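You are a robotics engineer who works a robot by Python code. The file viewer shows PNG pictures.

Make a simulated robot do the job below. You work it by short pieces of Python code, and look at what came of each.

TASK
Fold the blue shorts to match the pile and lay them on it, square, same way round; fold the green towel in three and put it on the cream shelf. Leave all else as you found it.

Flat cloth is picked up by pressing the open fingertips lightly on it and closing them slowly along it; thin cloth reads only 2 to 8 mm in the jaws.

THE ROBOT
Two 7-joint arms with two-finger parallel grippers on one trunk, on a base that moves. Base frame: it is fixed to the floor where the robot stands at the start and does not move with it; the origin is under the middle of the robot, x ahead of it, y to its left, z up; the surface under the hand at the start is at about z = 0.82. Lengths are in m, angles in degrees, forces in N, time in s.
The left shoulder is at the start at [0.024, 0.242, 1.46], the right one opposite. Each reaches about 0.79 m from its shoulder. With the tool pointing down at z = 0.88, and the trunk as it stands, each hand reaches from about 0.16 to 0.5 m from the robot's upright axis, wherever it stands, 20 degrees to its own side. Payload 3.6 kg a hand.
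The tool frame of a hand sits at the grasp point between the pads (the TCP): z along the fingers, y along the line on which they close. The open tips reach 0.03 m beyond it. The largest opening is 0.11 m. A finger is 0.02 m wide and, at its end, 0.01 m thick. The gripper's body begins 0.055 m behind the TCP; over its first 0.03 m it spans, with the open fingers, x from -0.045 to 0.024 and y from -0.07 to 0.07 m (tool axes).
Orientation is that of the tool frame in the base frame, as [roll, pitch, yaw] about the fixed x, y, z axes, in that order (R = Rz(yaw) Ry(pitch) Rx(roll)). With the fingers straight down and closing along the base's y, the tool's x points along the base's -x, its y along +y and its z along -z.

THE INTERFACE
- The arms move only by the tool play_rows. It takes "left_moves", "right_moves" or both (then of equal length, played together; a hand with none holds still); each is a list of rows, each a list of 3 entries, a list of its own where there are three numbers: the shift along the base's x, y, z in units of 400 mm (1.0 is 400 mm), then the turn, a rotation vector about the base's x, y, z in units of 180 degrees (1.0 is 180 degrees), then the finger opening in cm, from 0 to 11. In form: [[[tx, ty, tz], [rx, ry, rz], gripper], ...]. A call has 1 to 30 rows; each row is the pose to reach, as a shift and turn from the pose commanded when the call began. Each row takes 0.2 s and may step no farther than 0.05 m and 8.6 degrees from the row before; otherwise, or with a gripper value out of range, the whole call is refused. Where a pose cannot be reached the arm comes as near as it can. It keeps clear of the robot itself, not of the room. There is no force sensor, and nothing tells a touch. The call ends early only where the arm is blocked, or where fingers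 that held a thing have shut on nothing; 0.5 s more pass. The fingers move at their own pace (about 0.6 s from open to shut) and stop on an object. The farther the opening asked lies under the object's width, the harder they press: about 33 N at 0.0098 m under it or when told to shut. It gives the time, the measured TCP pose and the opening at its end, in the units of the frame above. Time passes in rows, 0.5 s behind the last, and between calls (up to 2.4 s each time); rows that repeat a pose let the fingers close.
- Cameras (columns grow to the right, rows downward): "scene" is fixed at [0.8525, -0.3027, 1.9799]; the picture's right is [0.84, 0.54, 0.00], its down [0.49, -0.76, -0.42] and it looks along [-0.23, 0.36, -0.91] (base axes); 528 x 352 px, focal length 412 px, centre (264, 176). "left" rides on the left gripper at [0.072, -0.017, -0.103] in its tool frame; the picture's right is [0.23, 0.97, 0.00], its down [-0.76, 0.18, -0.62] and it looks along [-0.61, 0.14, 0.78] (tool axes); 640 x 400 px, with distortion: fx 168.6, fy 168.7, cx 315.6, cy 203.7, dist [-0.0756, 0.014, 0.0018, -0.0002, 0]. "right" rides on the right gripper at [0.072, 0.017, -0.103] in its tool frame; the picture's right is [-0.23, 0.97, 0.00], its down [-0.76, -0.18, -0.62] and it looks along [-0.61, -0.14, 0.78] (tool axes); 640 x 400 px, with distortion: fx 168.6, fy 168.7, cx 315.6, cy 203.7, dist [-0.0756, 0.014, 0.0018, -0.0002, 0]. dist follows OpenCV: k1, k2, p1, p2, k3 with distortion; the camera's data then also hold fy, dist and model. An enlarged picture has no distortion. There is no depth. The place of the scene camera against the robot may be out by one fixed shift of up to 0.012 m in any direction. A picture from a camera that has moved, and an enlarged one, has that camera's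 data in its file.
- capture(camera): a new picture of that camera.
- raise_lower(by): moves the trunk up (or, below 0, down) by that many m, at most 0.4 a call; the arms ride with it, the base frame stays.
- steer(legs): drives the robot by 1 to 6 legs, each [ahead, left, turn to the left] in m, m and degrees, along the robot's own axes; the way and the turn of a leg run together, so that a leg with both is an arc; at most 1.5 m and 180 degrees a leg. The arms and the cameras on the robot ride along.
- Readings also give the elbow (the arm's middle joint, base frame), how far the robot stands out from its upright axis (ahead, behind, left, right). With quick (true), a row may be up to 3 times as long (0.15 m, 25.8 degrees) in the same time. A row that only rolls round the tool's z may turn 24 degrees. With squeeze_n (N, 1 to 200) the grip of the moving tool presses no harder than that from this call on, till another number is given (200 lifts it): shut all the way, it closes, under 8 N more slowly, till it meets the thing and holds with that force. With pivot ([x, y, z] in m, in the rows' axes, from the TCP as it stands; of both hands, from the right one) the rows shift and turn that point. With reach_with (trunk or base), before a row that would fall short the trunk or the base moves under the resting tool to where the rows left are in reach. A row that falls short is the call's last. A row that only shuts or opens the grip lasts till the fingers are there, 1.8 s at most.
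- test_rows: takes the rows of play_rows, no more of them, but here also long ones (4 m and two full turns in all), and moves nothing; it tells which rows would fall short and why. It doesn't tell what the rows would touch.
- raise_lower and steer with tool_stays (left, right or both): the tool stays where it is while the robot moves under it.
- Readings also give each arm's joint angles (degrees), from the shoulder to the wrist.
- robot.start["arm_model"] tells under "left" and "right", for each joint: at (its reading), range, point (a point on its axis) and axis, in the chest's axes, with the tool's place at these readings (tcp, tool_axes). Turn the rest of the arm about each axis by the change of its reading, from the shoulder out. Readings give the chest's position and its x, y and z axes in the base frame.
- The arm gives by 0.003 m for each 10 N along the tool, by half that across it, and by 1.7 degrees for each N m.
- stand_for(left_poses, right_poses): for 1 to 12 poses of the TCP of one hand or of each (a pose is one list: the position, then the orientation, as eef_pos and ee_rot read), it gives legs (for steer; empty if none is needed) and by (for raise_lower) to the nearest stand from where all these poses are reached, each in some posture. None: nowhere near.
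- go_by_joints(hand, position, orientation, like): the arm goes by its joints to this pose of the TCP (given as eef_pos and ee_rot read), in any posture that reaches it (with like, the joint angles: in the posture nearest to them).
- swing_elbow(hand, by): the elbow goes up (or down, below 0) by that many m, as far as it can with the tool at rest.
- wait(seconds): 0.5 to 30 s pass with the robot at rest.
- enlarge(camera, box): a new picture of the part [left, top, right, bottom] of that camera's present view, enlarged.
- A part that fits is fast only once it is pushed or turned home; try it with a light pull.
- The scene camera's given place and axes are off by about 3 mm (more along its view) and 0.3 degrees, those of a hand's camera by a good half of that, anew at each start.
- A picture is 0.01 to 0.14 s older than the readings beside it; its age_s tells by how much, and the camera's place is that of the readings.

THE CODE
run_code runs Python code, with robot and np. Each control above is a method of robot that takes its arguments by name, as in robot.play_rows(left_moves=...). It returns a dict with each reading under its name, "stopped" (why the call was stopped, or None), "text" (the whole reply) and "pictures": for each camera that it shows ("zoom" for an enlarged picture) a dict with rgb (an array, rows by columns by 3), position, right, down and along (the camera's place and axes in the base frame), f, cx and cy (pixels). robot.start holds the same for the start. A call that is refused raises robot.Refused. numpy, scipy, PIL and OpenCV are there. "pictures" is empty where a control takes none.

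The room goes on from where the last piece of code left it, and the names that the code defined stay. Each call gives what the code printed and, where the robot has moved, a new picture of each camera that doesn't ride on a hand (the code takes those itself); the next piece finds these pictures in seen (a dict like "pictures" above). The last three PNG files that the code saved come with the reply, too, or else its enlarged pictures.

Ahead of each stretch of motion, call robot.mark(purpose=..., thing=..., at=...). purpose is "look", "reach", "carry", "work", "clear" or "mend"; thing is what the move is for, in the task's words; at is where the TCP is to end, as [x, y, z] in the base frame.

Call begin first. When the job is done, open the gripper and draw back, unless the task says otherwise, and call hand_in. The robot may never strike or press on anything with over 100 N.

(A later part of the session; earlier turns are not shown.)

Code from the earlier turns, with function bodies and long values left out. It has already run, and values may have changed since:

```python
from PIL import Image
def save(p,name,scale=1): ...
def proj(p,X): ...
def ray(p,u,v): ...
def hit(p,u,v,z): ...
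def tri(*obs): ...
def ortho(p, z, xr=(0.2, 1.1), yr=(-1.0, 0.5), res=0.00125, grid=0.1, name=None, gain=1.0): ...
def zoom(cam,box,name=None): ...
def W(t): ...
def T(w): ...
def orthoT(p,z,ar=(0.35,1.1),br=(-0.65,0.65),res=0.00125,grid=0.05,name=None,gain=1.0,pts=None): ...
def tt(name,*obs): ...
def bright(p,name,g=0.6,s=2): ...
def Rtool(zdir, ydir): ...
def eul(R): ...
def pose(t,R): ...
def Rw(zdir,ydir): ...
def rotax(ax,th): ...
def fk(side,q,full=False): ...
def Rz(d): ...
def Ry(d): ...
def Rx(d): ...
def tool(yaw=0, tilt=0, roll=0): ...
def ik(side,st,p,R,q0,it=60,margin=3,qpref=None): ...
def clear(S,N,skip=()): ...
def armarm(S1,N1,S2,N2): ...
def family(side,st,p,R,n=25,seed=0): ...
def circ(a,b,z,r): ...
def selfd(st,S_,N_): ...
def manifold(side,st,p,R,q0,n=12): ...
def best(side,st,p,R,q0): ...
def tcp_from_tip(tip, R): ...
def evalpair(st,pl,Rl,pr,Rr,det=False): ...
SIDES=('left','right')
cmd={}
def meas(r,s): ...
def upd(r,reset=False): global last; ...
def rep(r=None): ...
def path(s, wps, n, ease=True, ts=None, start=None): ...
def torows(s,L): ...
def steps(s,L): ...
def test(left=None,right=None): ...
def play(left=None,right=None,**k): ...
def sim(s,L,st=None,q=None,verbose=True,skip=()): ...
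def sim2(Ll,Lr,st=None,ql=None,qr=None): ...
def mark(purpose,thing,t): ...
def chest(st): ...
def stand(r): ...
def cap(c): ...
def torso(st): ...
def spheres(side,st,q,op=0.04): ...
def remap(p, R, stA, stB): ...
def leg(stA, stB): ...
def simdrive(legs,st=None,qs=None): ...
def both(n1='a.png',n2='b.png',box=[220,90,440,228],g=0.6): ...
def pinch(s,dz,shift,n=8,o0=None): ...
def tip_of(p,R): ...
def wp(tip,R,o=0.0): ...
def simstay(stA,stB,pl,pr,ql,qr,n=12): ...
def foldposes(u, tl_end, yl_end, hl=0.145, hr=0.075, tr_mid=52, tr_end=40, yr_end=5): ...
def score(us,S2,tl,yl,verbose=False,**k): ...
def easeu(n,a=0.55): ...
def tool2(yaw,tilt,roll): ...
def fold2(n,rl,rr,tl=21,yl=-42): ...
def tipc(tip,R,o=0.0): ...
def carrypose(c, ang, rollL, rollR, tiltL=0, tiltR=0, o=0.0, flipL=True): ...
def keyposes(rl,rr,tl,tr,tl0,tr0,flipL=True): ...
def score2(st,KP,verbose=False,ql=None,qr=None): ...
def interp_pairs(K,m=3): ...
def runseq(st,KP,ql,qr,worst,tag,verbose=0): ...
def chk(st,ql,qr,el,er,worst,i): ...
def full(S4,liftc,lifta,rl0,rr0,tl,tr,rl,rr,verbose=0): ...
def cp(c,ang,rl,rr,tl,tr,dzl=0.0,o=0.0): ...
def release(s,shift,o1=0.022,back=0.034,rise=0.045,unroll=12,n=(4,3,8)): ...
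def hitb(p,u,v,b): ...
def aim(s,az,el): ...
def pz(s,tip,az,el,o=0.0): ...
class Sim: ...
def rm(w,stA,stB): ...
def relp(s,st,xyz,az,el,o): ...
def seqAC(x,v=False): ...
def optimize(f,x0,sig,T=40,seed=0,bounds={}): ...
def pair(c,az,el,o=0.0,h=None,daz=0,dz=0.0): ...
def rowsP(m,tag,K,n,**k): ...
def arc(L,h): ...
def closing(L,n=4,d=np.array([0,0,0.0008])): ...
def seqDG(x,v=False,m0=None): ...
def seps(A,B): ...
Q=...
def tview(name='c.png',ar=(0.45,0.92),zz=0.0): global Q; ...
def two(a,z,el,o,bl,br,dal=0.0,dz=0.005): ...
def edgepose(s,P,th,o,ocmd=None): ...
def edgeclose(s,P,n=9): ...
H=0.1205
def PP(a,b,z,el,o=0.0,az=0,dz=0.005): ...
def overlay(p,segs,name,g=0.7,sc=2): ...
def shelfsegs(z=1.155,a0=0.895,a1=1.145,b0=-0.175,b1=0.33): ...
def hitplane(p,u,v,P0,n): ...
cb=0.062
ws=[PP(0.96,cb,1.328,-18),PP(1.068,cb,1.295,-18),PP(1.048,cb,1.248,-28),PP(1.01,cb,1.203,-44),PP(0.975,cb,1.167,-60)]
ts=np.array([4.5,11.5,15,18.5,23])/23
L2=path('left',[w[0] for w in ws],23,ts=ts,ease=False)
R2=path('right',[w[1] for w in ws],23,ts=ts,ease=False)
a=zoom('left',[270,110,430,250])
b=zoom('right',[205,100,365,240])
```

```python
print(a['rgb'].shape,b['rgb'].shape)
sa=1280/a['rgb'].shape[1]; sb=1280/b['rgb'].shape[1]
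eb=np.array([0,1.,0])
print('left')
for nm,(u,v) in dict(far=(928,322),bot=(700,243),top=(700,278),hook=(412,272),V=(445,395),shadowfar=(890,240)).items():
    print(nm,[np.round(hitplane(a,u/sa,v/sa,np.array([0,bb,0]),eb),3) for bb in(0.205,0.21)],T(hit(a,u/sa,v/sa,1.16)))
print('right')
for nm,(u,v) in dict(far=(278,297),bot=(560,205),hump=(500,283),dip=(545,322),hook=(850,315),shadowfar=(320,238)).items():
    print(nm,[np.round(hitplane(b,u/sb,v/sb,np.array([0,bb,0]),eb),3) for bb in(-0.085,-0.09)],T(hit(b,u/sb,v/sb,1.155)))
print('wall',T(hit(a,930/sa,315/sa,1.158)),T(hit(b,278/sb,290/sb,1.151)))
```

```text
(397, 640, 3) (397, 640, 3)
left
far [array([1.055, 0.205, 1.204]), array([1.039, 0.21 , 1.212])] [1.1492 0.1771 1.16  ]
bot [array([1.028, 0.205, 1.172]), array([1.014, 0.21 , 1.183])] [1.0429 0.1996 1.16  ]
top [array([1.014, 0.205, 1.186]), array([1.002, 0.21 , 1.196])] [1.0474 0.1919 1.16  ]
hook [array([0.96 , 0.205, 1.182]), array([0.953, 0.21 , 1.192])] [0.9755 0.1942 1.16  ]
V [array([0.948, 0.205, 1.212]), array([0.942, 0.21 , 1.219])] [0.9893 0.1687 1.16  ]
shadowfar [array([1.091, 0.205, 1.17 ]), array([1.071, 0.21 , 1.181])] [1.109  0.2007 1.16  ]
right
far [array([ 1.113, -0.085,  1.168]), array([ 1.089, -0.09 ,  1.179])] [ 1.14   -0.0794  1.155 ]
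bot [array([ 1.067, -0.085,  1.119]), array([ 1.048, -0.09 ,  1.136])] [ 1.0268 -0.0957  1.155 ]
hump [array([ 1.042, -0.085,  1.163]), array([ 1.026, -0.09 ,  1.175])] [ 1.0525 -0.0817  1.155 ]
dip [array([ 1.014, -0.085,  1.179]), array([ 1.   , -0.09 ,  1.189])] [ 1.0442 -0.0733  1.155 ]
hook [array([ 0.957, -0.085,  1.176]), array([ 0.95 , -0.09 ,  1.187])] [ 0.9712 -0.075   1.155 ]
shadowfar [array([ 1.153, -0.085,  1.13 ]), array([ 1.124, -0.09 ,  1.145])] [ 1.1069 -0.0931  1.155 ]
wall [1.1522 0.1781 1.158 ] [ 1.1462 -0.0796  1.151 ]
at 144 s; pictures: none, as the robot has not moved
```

```python
def PQ(a_,zl,zr,el,o,db=0.0): return pz('left',[a_,cb+H+db,zl],0,el,o),pz('right',[a_,cb-H-db,zr],0,el,o)
ws=[PQ(0.971,1.177,1.168,-62,0.022),PQ(0.955,1.179,1.169,-66,0.028),PQ(0.915,1.180,1.170,-68,0.032),PQ(0.875,1.20,1.192,-62,0.05),PQ(0.82,1.29,1.285,-40,0.09)]
ts=np.array([2,5,9,11.5,17])/17
for s_ in SIDES: cmd[s_][2]=0.016
L3=path('left',[w[0] for w in ws],17,ts=ts,ease=False); R3=path('right',[w[1] for w in ws],17,ts=ts,ease=False)
for s_ in SIDES: cmd[s_][2]=0.0
print(np.round([np.r_[x[0]+0.03*x[1][:,2],x[2]] for x in R3],3))
A,B=sim2(L3,R3); r=test(L3,R3)
```

```text
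[[ 0.973 -0.058  1.168  0.019]
 [ 0.971 -0.058  1.168  0.022]
 [ 0.967 -0.058  1.168  0.024]
 [ 0.962 -0.058  1.169  0.026]
 [ 0.955 -0.058  1.169  0.028]
 [ 0.948 -0.058  1.169  0.029]
 [ 0.938 -0.058  1.169  0.03 ]
 [ 0.927 -0.058  1.17   0.031]
 [ 0.915 -0.058  1.17   0.032]
 [ 0.9   -0.058  1.176  0.039]
 [ 0.882 -0.058  1.186  0.046]
 [ 0.869 -0.058  1.198  0.054]
 [ 0.857 -0.058  1.211  0.061]
 [ 0.846 -0.058  1.227  0.068]
 [ 0.836 -0.058  1.244  0.075]
 [ 0.827 -0.058  1.264  0.083]
 [ 0.82  -0.058  1.285  0.09 ]]
left maxerr 0.0002 q end [ 105.   39.  -52.  113.  116. -139.   21.] elbow [0.6023 0.4036 1.2512] {'shelf': (0.005, 'finger', 0), 'rail': (0.079, 'upper', 16)}
right maxerr 0.0002 q end [ 116.   16.  -67.  102.  113. -136.   36.] elbow [ 0.6421 -0.3209  1.3048] {'shelf': (-0.003, 'finger', 0)}
arm-arm (0.12506371807595937, 'wrist', 'wrist') 16
steps L (np.float64(0.0212), np.float64(4.0))
steps R (np.float64(0.0216), np.float64(4.0))
every row is in reach
at 144 s; pictures: scene
```

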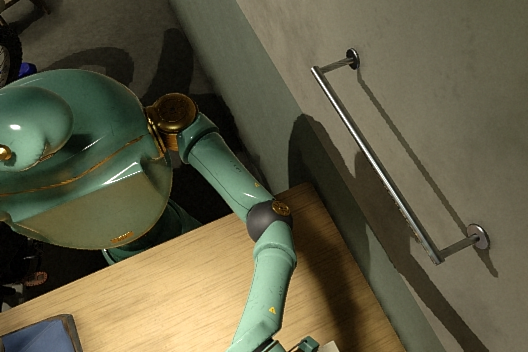

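```python
mark('clear','green towel',R3[-1][0])
r=play(L3[:9],R3[:9])
a=zoom('left',[270,90,470,250]); b=zoom('right',[165,80,365,240]); bright(a,'a.png',0.5); bright(b,'b.png',0.8)
```

```text
t 146.3 stopped None stand [ 0.287 -0.018  0.3    1.202  7.759] chest x [0.8452, -0.5171, -0.135] out [0.66, 0.33, 0.43, 0.32]
  left p [0.9041 0.1828 1.2077] err [ 0.3  0.3 -0.1] ang 0.1 open 0.0326 q [99.1, 24.6, -54.2, 73.6, 116.7, -139.5, 1.8] elbow [0.6454 0.3331 1.2229] {'shelf': (0.01, 'finger')}
  right p [ 0.9039 -0.0592  1.1975] err [ 0.1 -0.7 -0.3] ang 0.2 open 0.0322 q [103.7, 4.6, -62.4, 61.4, 110.3, -131.4, 7.5] elbow [ 0.6659 -0.2577  1.245 ] {'shelf': (-0.0, 'finger')}
at 146 s; pictures: scene, a.png, b.png
```

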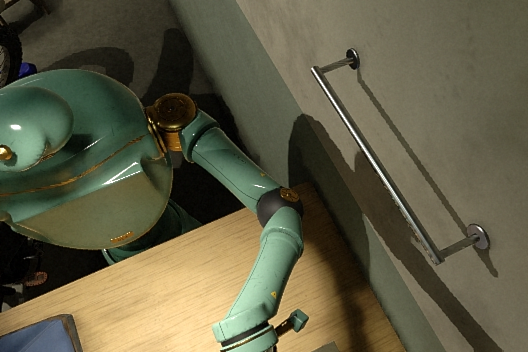

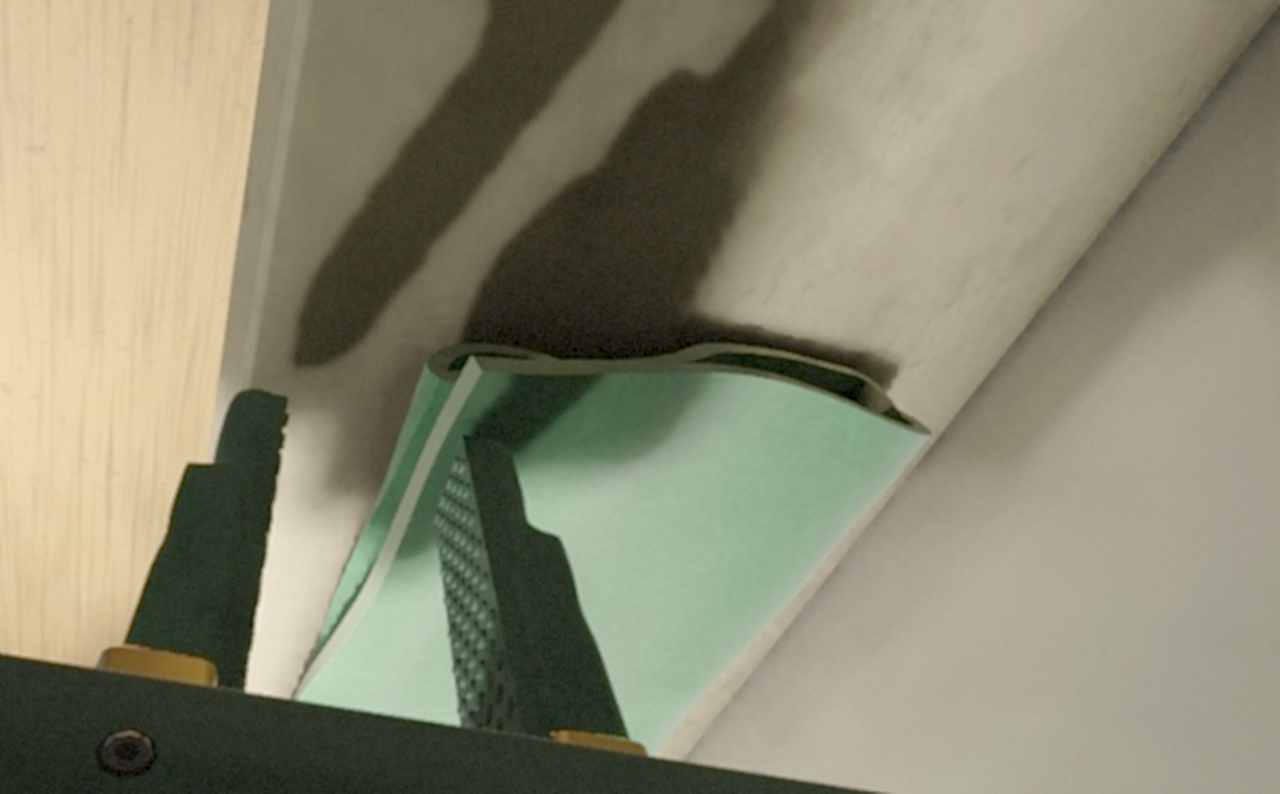

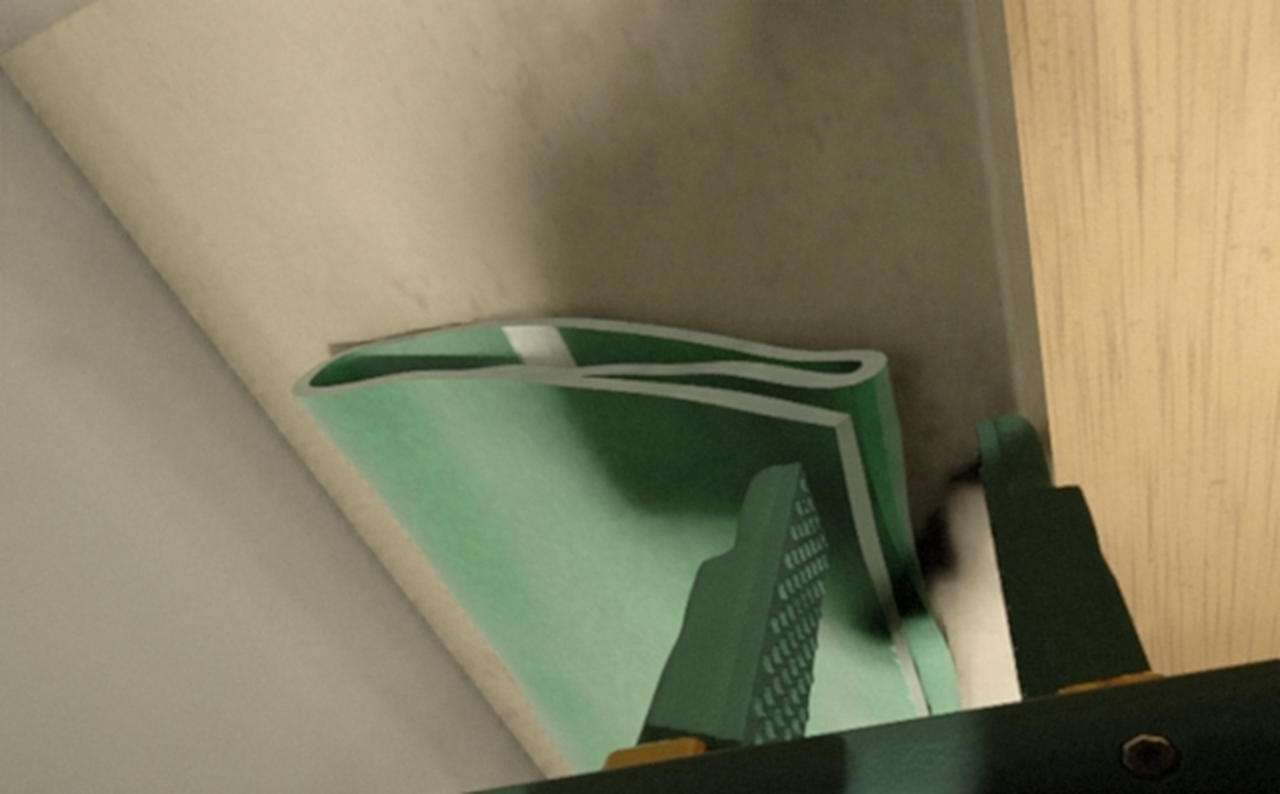

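```python
ws=[PQ(0.875,1.205,1.197,-62,0.045),PQ(0.81,1.29,1.285,-40,0.10)]
L4=path('left',[w[0] for w in ws],8); R4=path('right',[w[1] for w in ws],8)
A,B=sim2(L4,R4); r=test(L4,R4)
if 'every row' in r['text']:
    mark('clear','green towel',R4[-1][0])
    r=play(L4,R4)
    a=cap('left'); b=cap('right'); bright(a,'a.png',0.7); bright(b,'b.png',0.8)
    Is=[orthoT(p_,z_,ar=(0.85,1.18),br=(-0.22,0.36),res=0.0007,grid=0.05,gain=1.2) for p_,z_ in((a,1.172),(b,1.165))]
    I=Image.new('RGB',(Is[0].width,Is[0].height*2)); I.paste(Is[0],(0,0)); I.paste(Is[1],(0,Is[0].height)); I.save('c.png')
```

```text
left maxerr 0.0002 q end [ 107.   40.  -53.  115.  118. -138.   23.] elbow [0.5968 0.4095 1.2571] {'shelf': (0.019, 'finger', 0), 'rail': (0.071, 'upper', 7)}
right maxerr 0.0002 q end [ 117.   17.  -68.  103.  115. -136.   38.] elbow [ 0.6389 -0.3242  1.3114] {'shelf': (0.011, 'finger', 0)}
arm-arm (0.1250713156241332, 'wrist', 'wrist') 6
steps L (np.float64(0.0245), np.float64(4.8))
steps R (np.float64(0.025), np.float64(4.8))
every row is in reach
t 148.3 stopped None stand [ 0.287 -0.018  0.3    1.2    7.811] chest x [0.8451, -0.5171, -0.1359] out [0.56, 0.33, 0.5, 0.37]
  left p [0.7871 0.1828 1.3089] err [ 0.1  0.3 -0.4] ang 0.2 open 0.1003 q [107.7, 40.7, -53.3, 114.8, 118.3, -138.1, 22.9] elbow [0.5974 0.4106 1.258 ] {}
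  right p [ 0.787  -0.0584  1.3042] err [ 0.   0.1 -0.1] ang 0.0 open 0.1003 q [118.7, 17.6, -69.3, 103.7, 115.1, -135.0, 38.0] elbow [ 0.6378 -0.3267  1.3169] {}
at 148 s; pictures: scene, a.png, b.png, c.png
```

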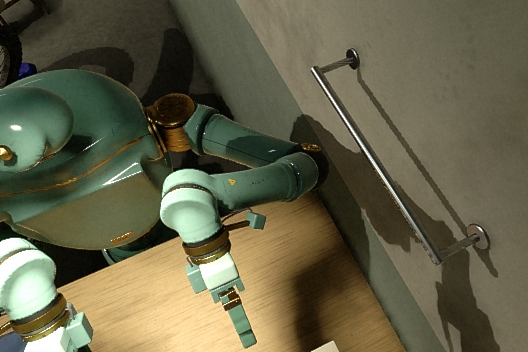

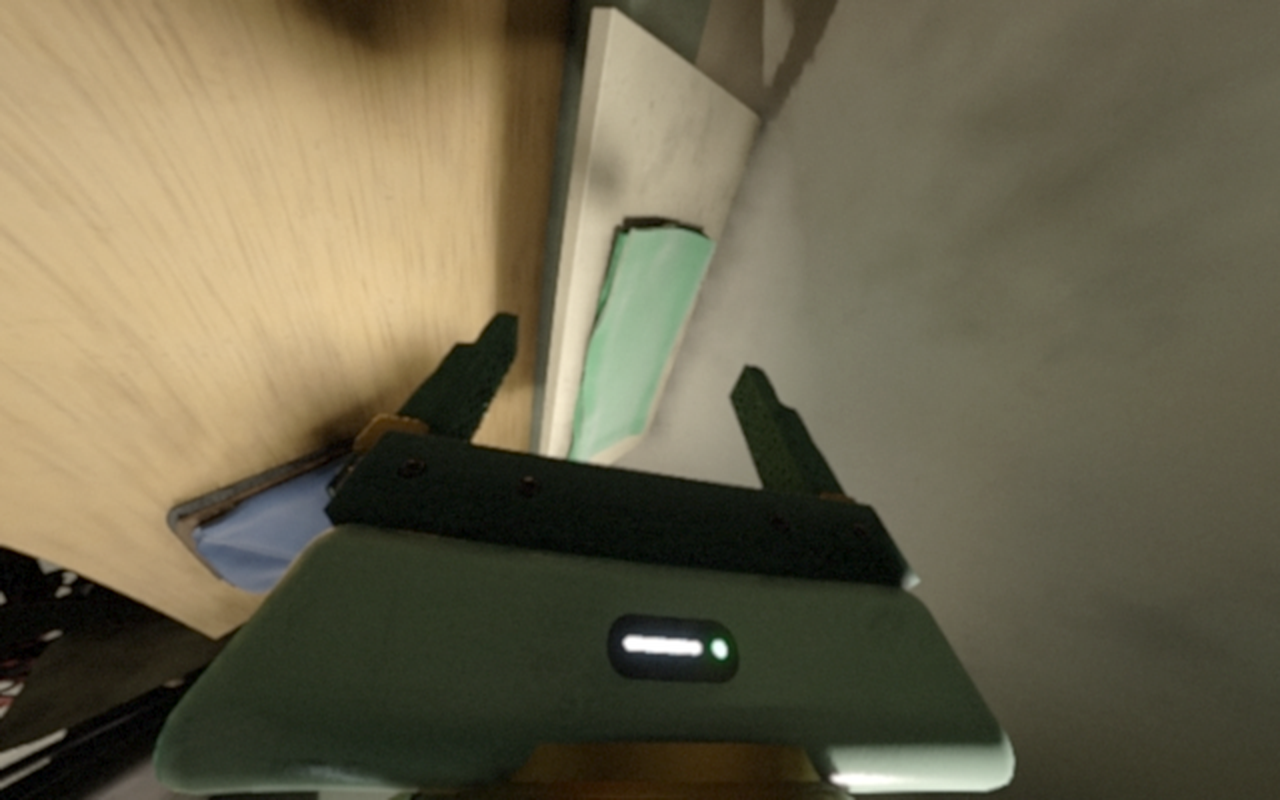

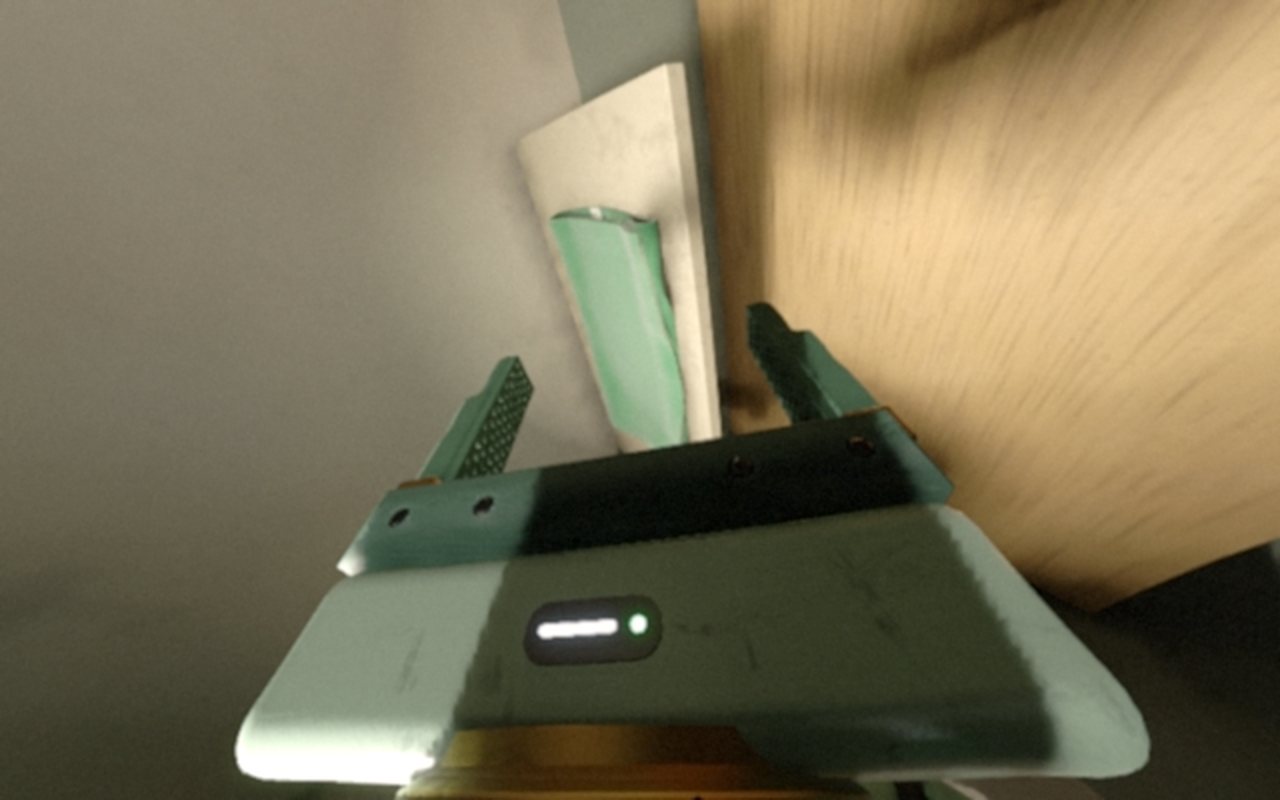

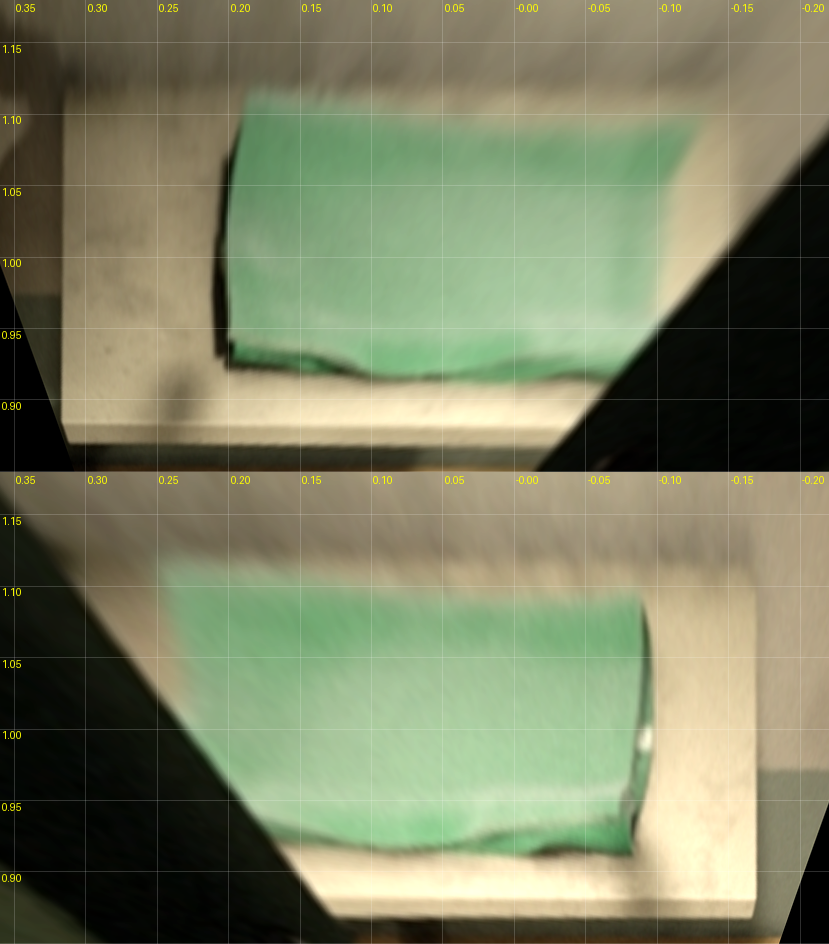

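```python
a=zoom('left',[255,95,395,235]); b=zoom('right',[250,90,390,230]); bright(a,'a.png',0.7); bright(b,'b.png',0.9)
c=zoom('left',[70,205,190,305]); bright(c,'c.png',0.7)
tt('far left',(a,0,0),(b,0,0)) if False else None
print(a['rgb'].shape,b['rgb'].shape)
```

```text
(397, 640, 3) (397, 640, 3)
at 148 s; pictures: a.png, b.png, c.png
```

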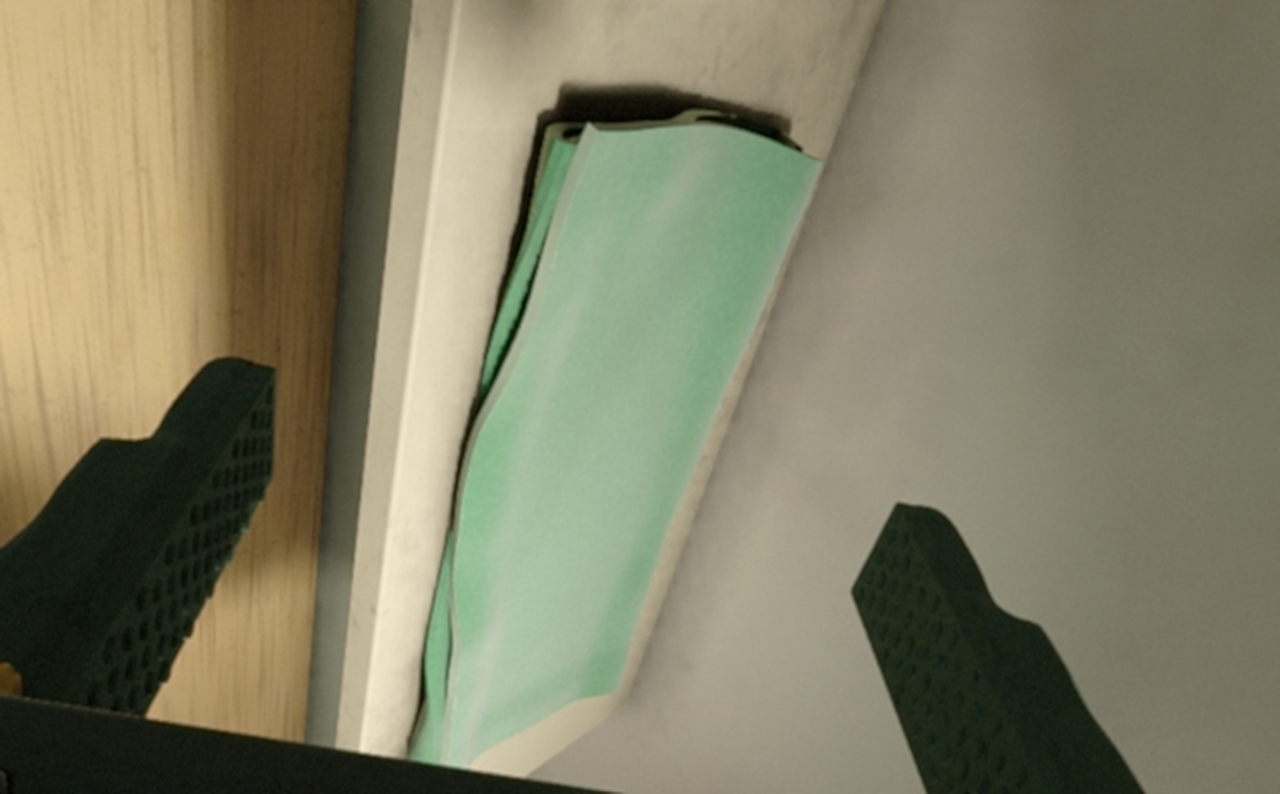

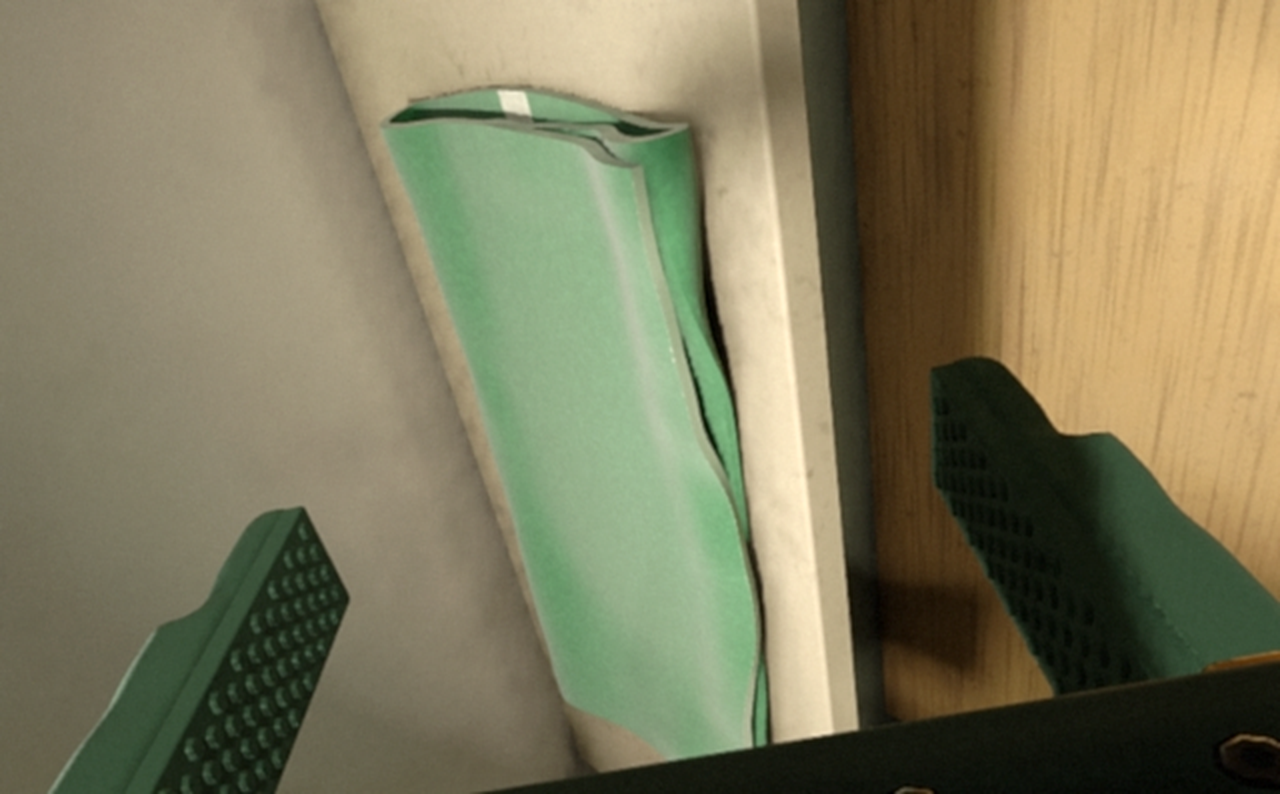

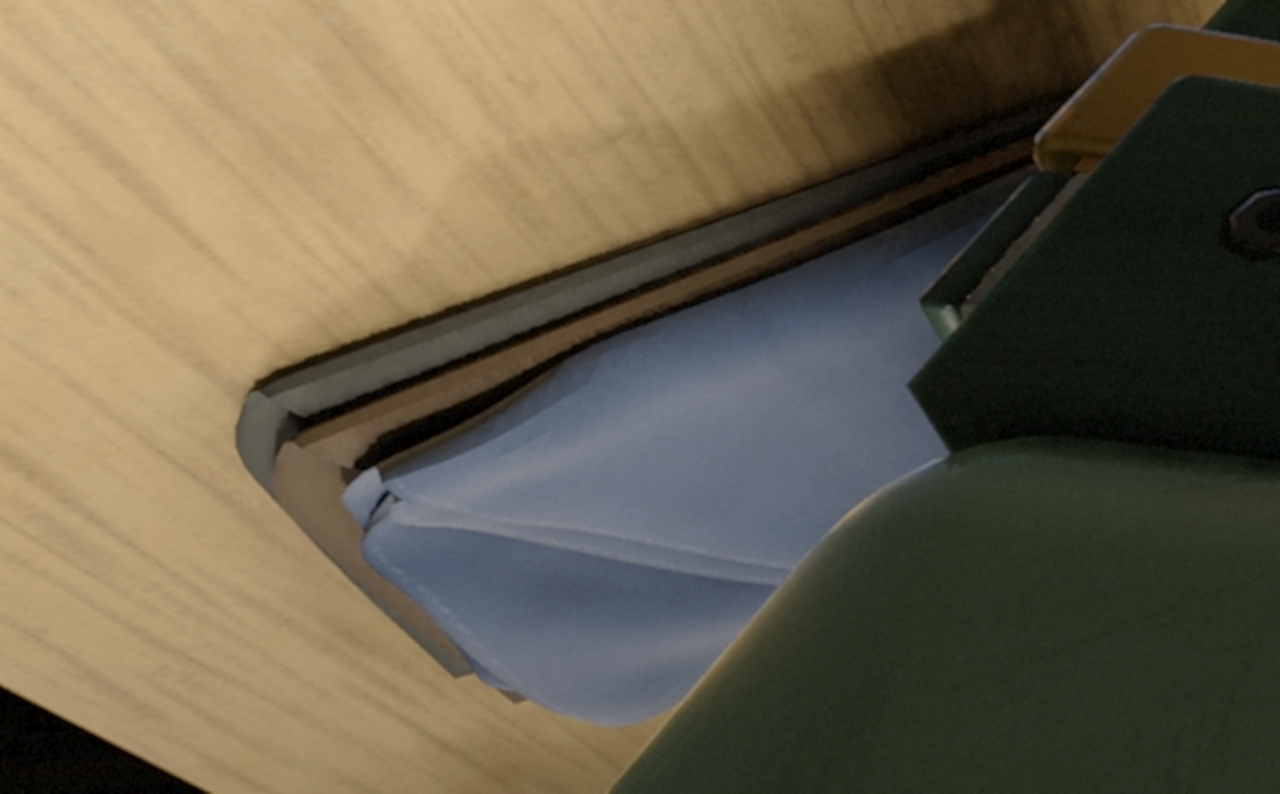

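```python
tt('far left',(a,822/2,160/2),(b,565/2,700/2)); tt('far right',(a,620/2,692/2),(b,385/2,123/2))
print('near left',T(hit(a,548/2,125/2,1.168)),'near right',T(hit(b,690/2,125/2,1.162)))
print('shelf front',T(hit(a,440/2,125/2,1.158)),T(hit(b,765/2,125/2,1.152)))
s=cap('scene'); bright(s,'c.png',0.9); bright(robot.start['pictures']['scene'],'b.png',0.9)
```

```text
far left T [1.0601 0.1969 1.1932] err [0.003 0.003]
far right T [ 1.0579 -0.0933  1.1868] err [0.0051 0.0051]
near left [0.9305 0.1996 1.168 ] near right [ 0.9137 -0.083   1.162 ]
shelf front [0.897  0.1962 1.158 ] [ 0.8951 -0.0796  1.152 ]
at 148 s; pictures: c.png, b.png
```

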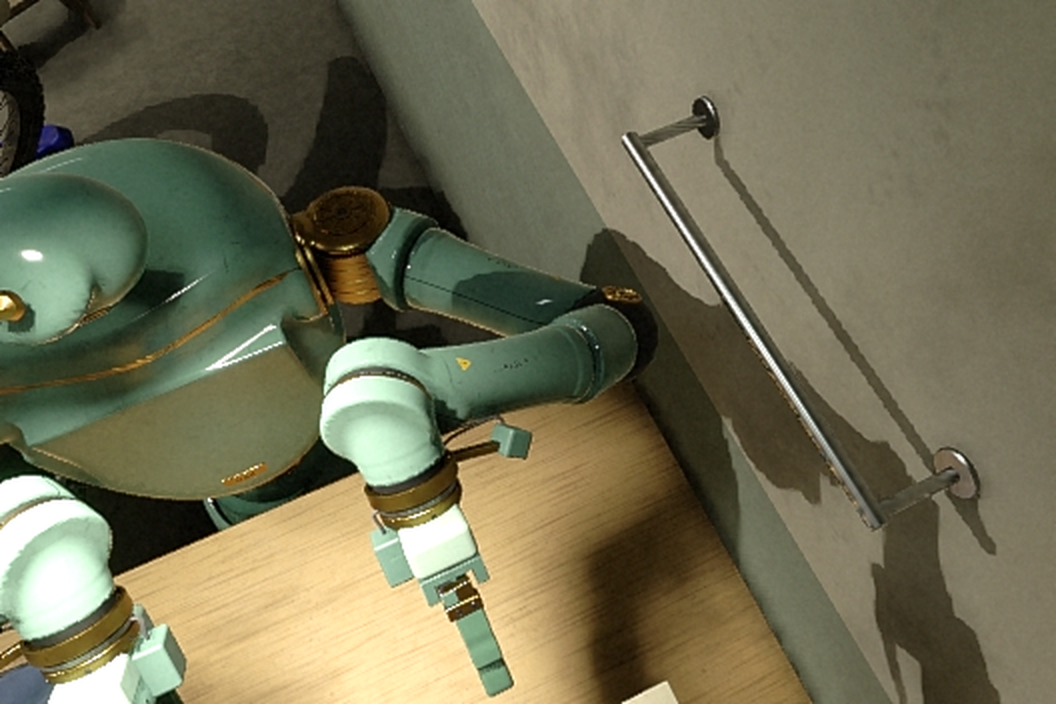

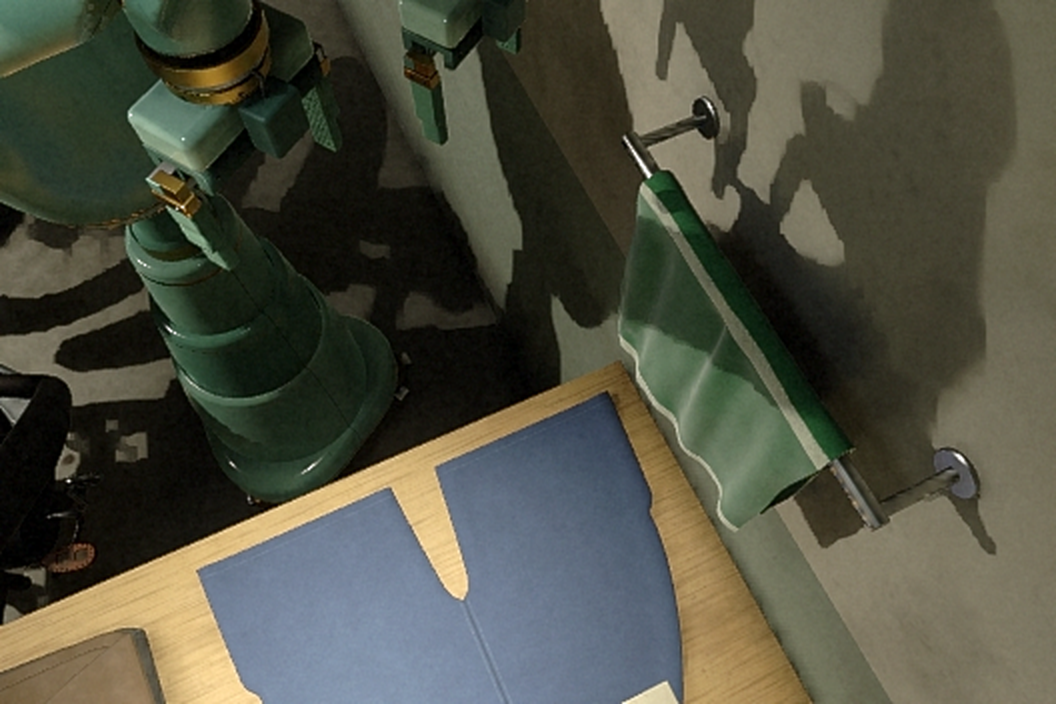

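```python
a2=zoom('left',[302,96,366,136]); b2=zoom('right',[270,88,334,128]); bright(a2,'a.png',0.5); bright(b2,'b.png',0.8)
a3=zoom('left',[275,200,339,240]); b3=zoom('right',[295,195,359,235])
I=Image.new('RGB',(640,a3['rgb'].shape[0]*2)); I.paste(Image.fromarray(a3['rgb']),(0,0)); I.paste(Image.fromarray(b3['rgb']),(0,a3['rgb'].shape[0])); I.resize((I.width*3//2,I.height*3//2)).save('c.png')
print(T(a2['position']),T(b2['position']),a2['rgb'].shape,a3['rgb'].shape, T(Q['left']['position']),T(Q['right']['position']))
```

```text
[0.6972 0.2553 1.3618] [ 0.6972 -0.1314  1.358 ] (397, 640, 3) (397, 640, 3) [0.4986 0.2203 1.011 ] [ 0.5024 -0.1594  1.0064]
at 148 s; pictures: a.png, b.png, c.png
```

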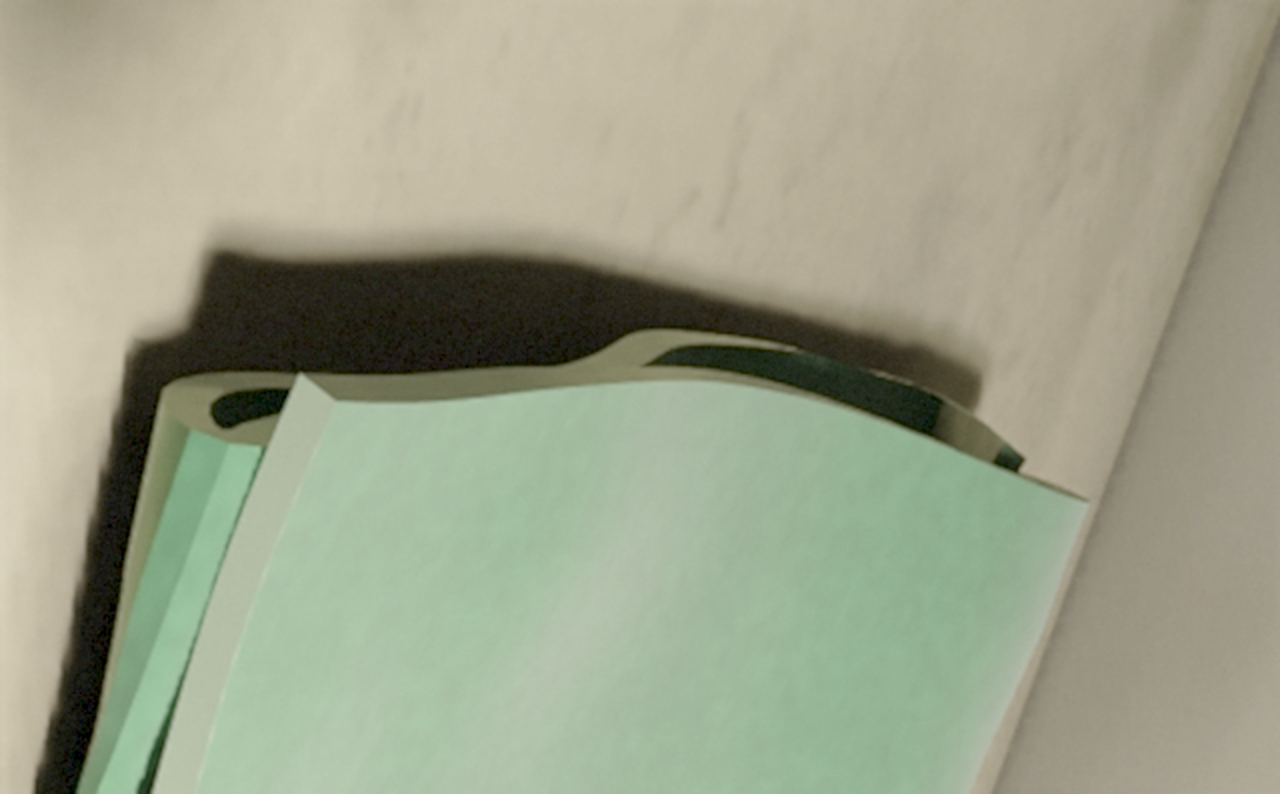

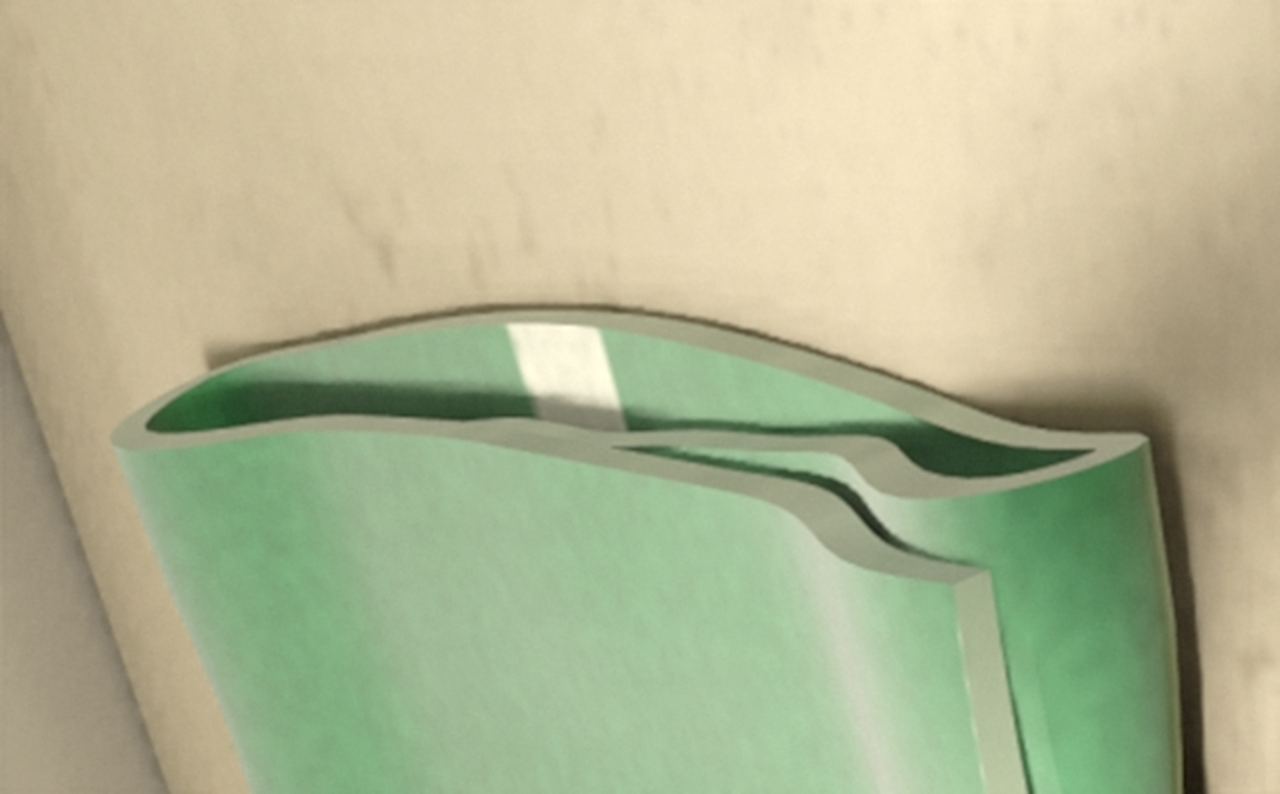

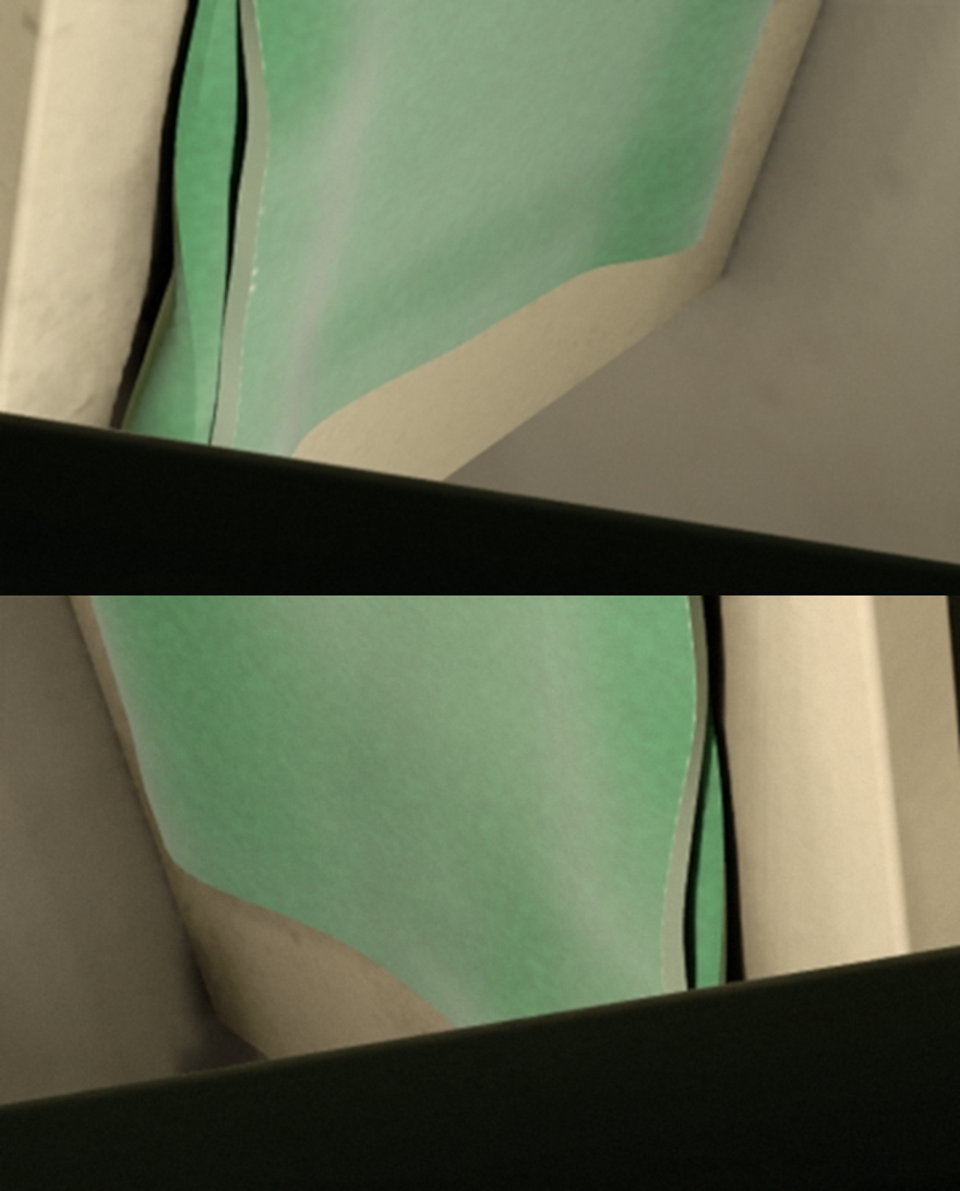

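Request:
hand_in()

```text
Handed in.
```

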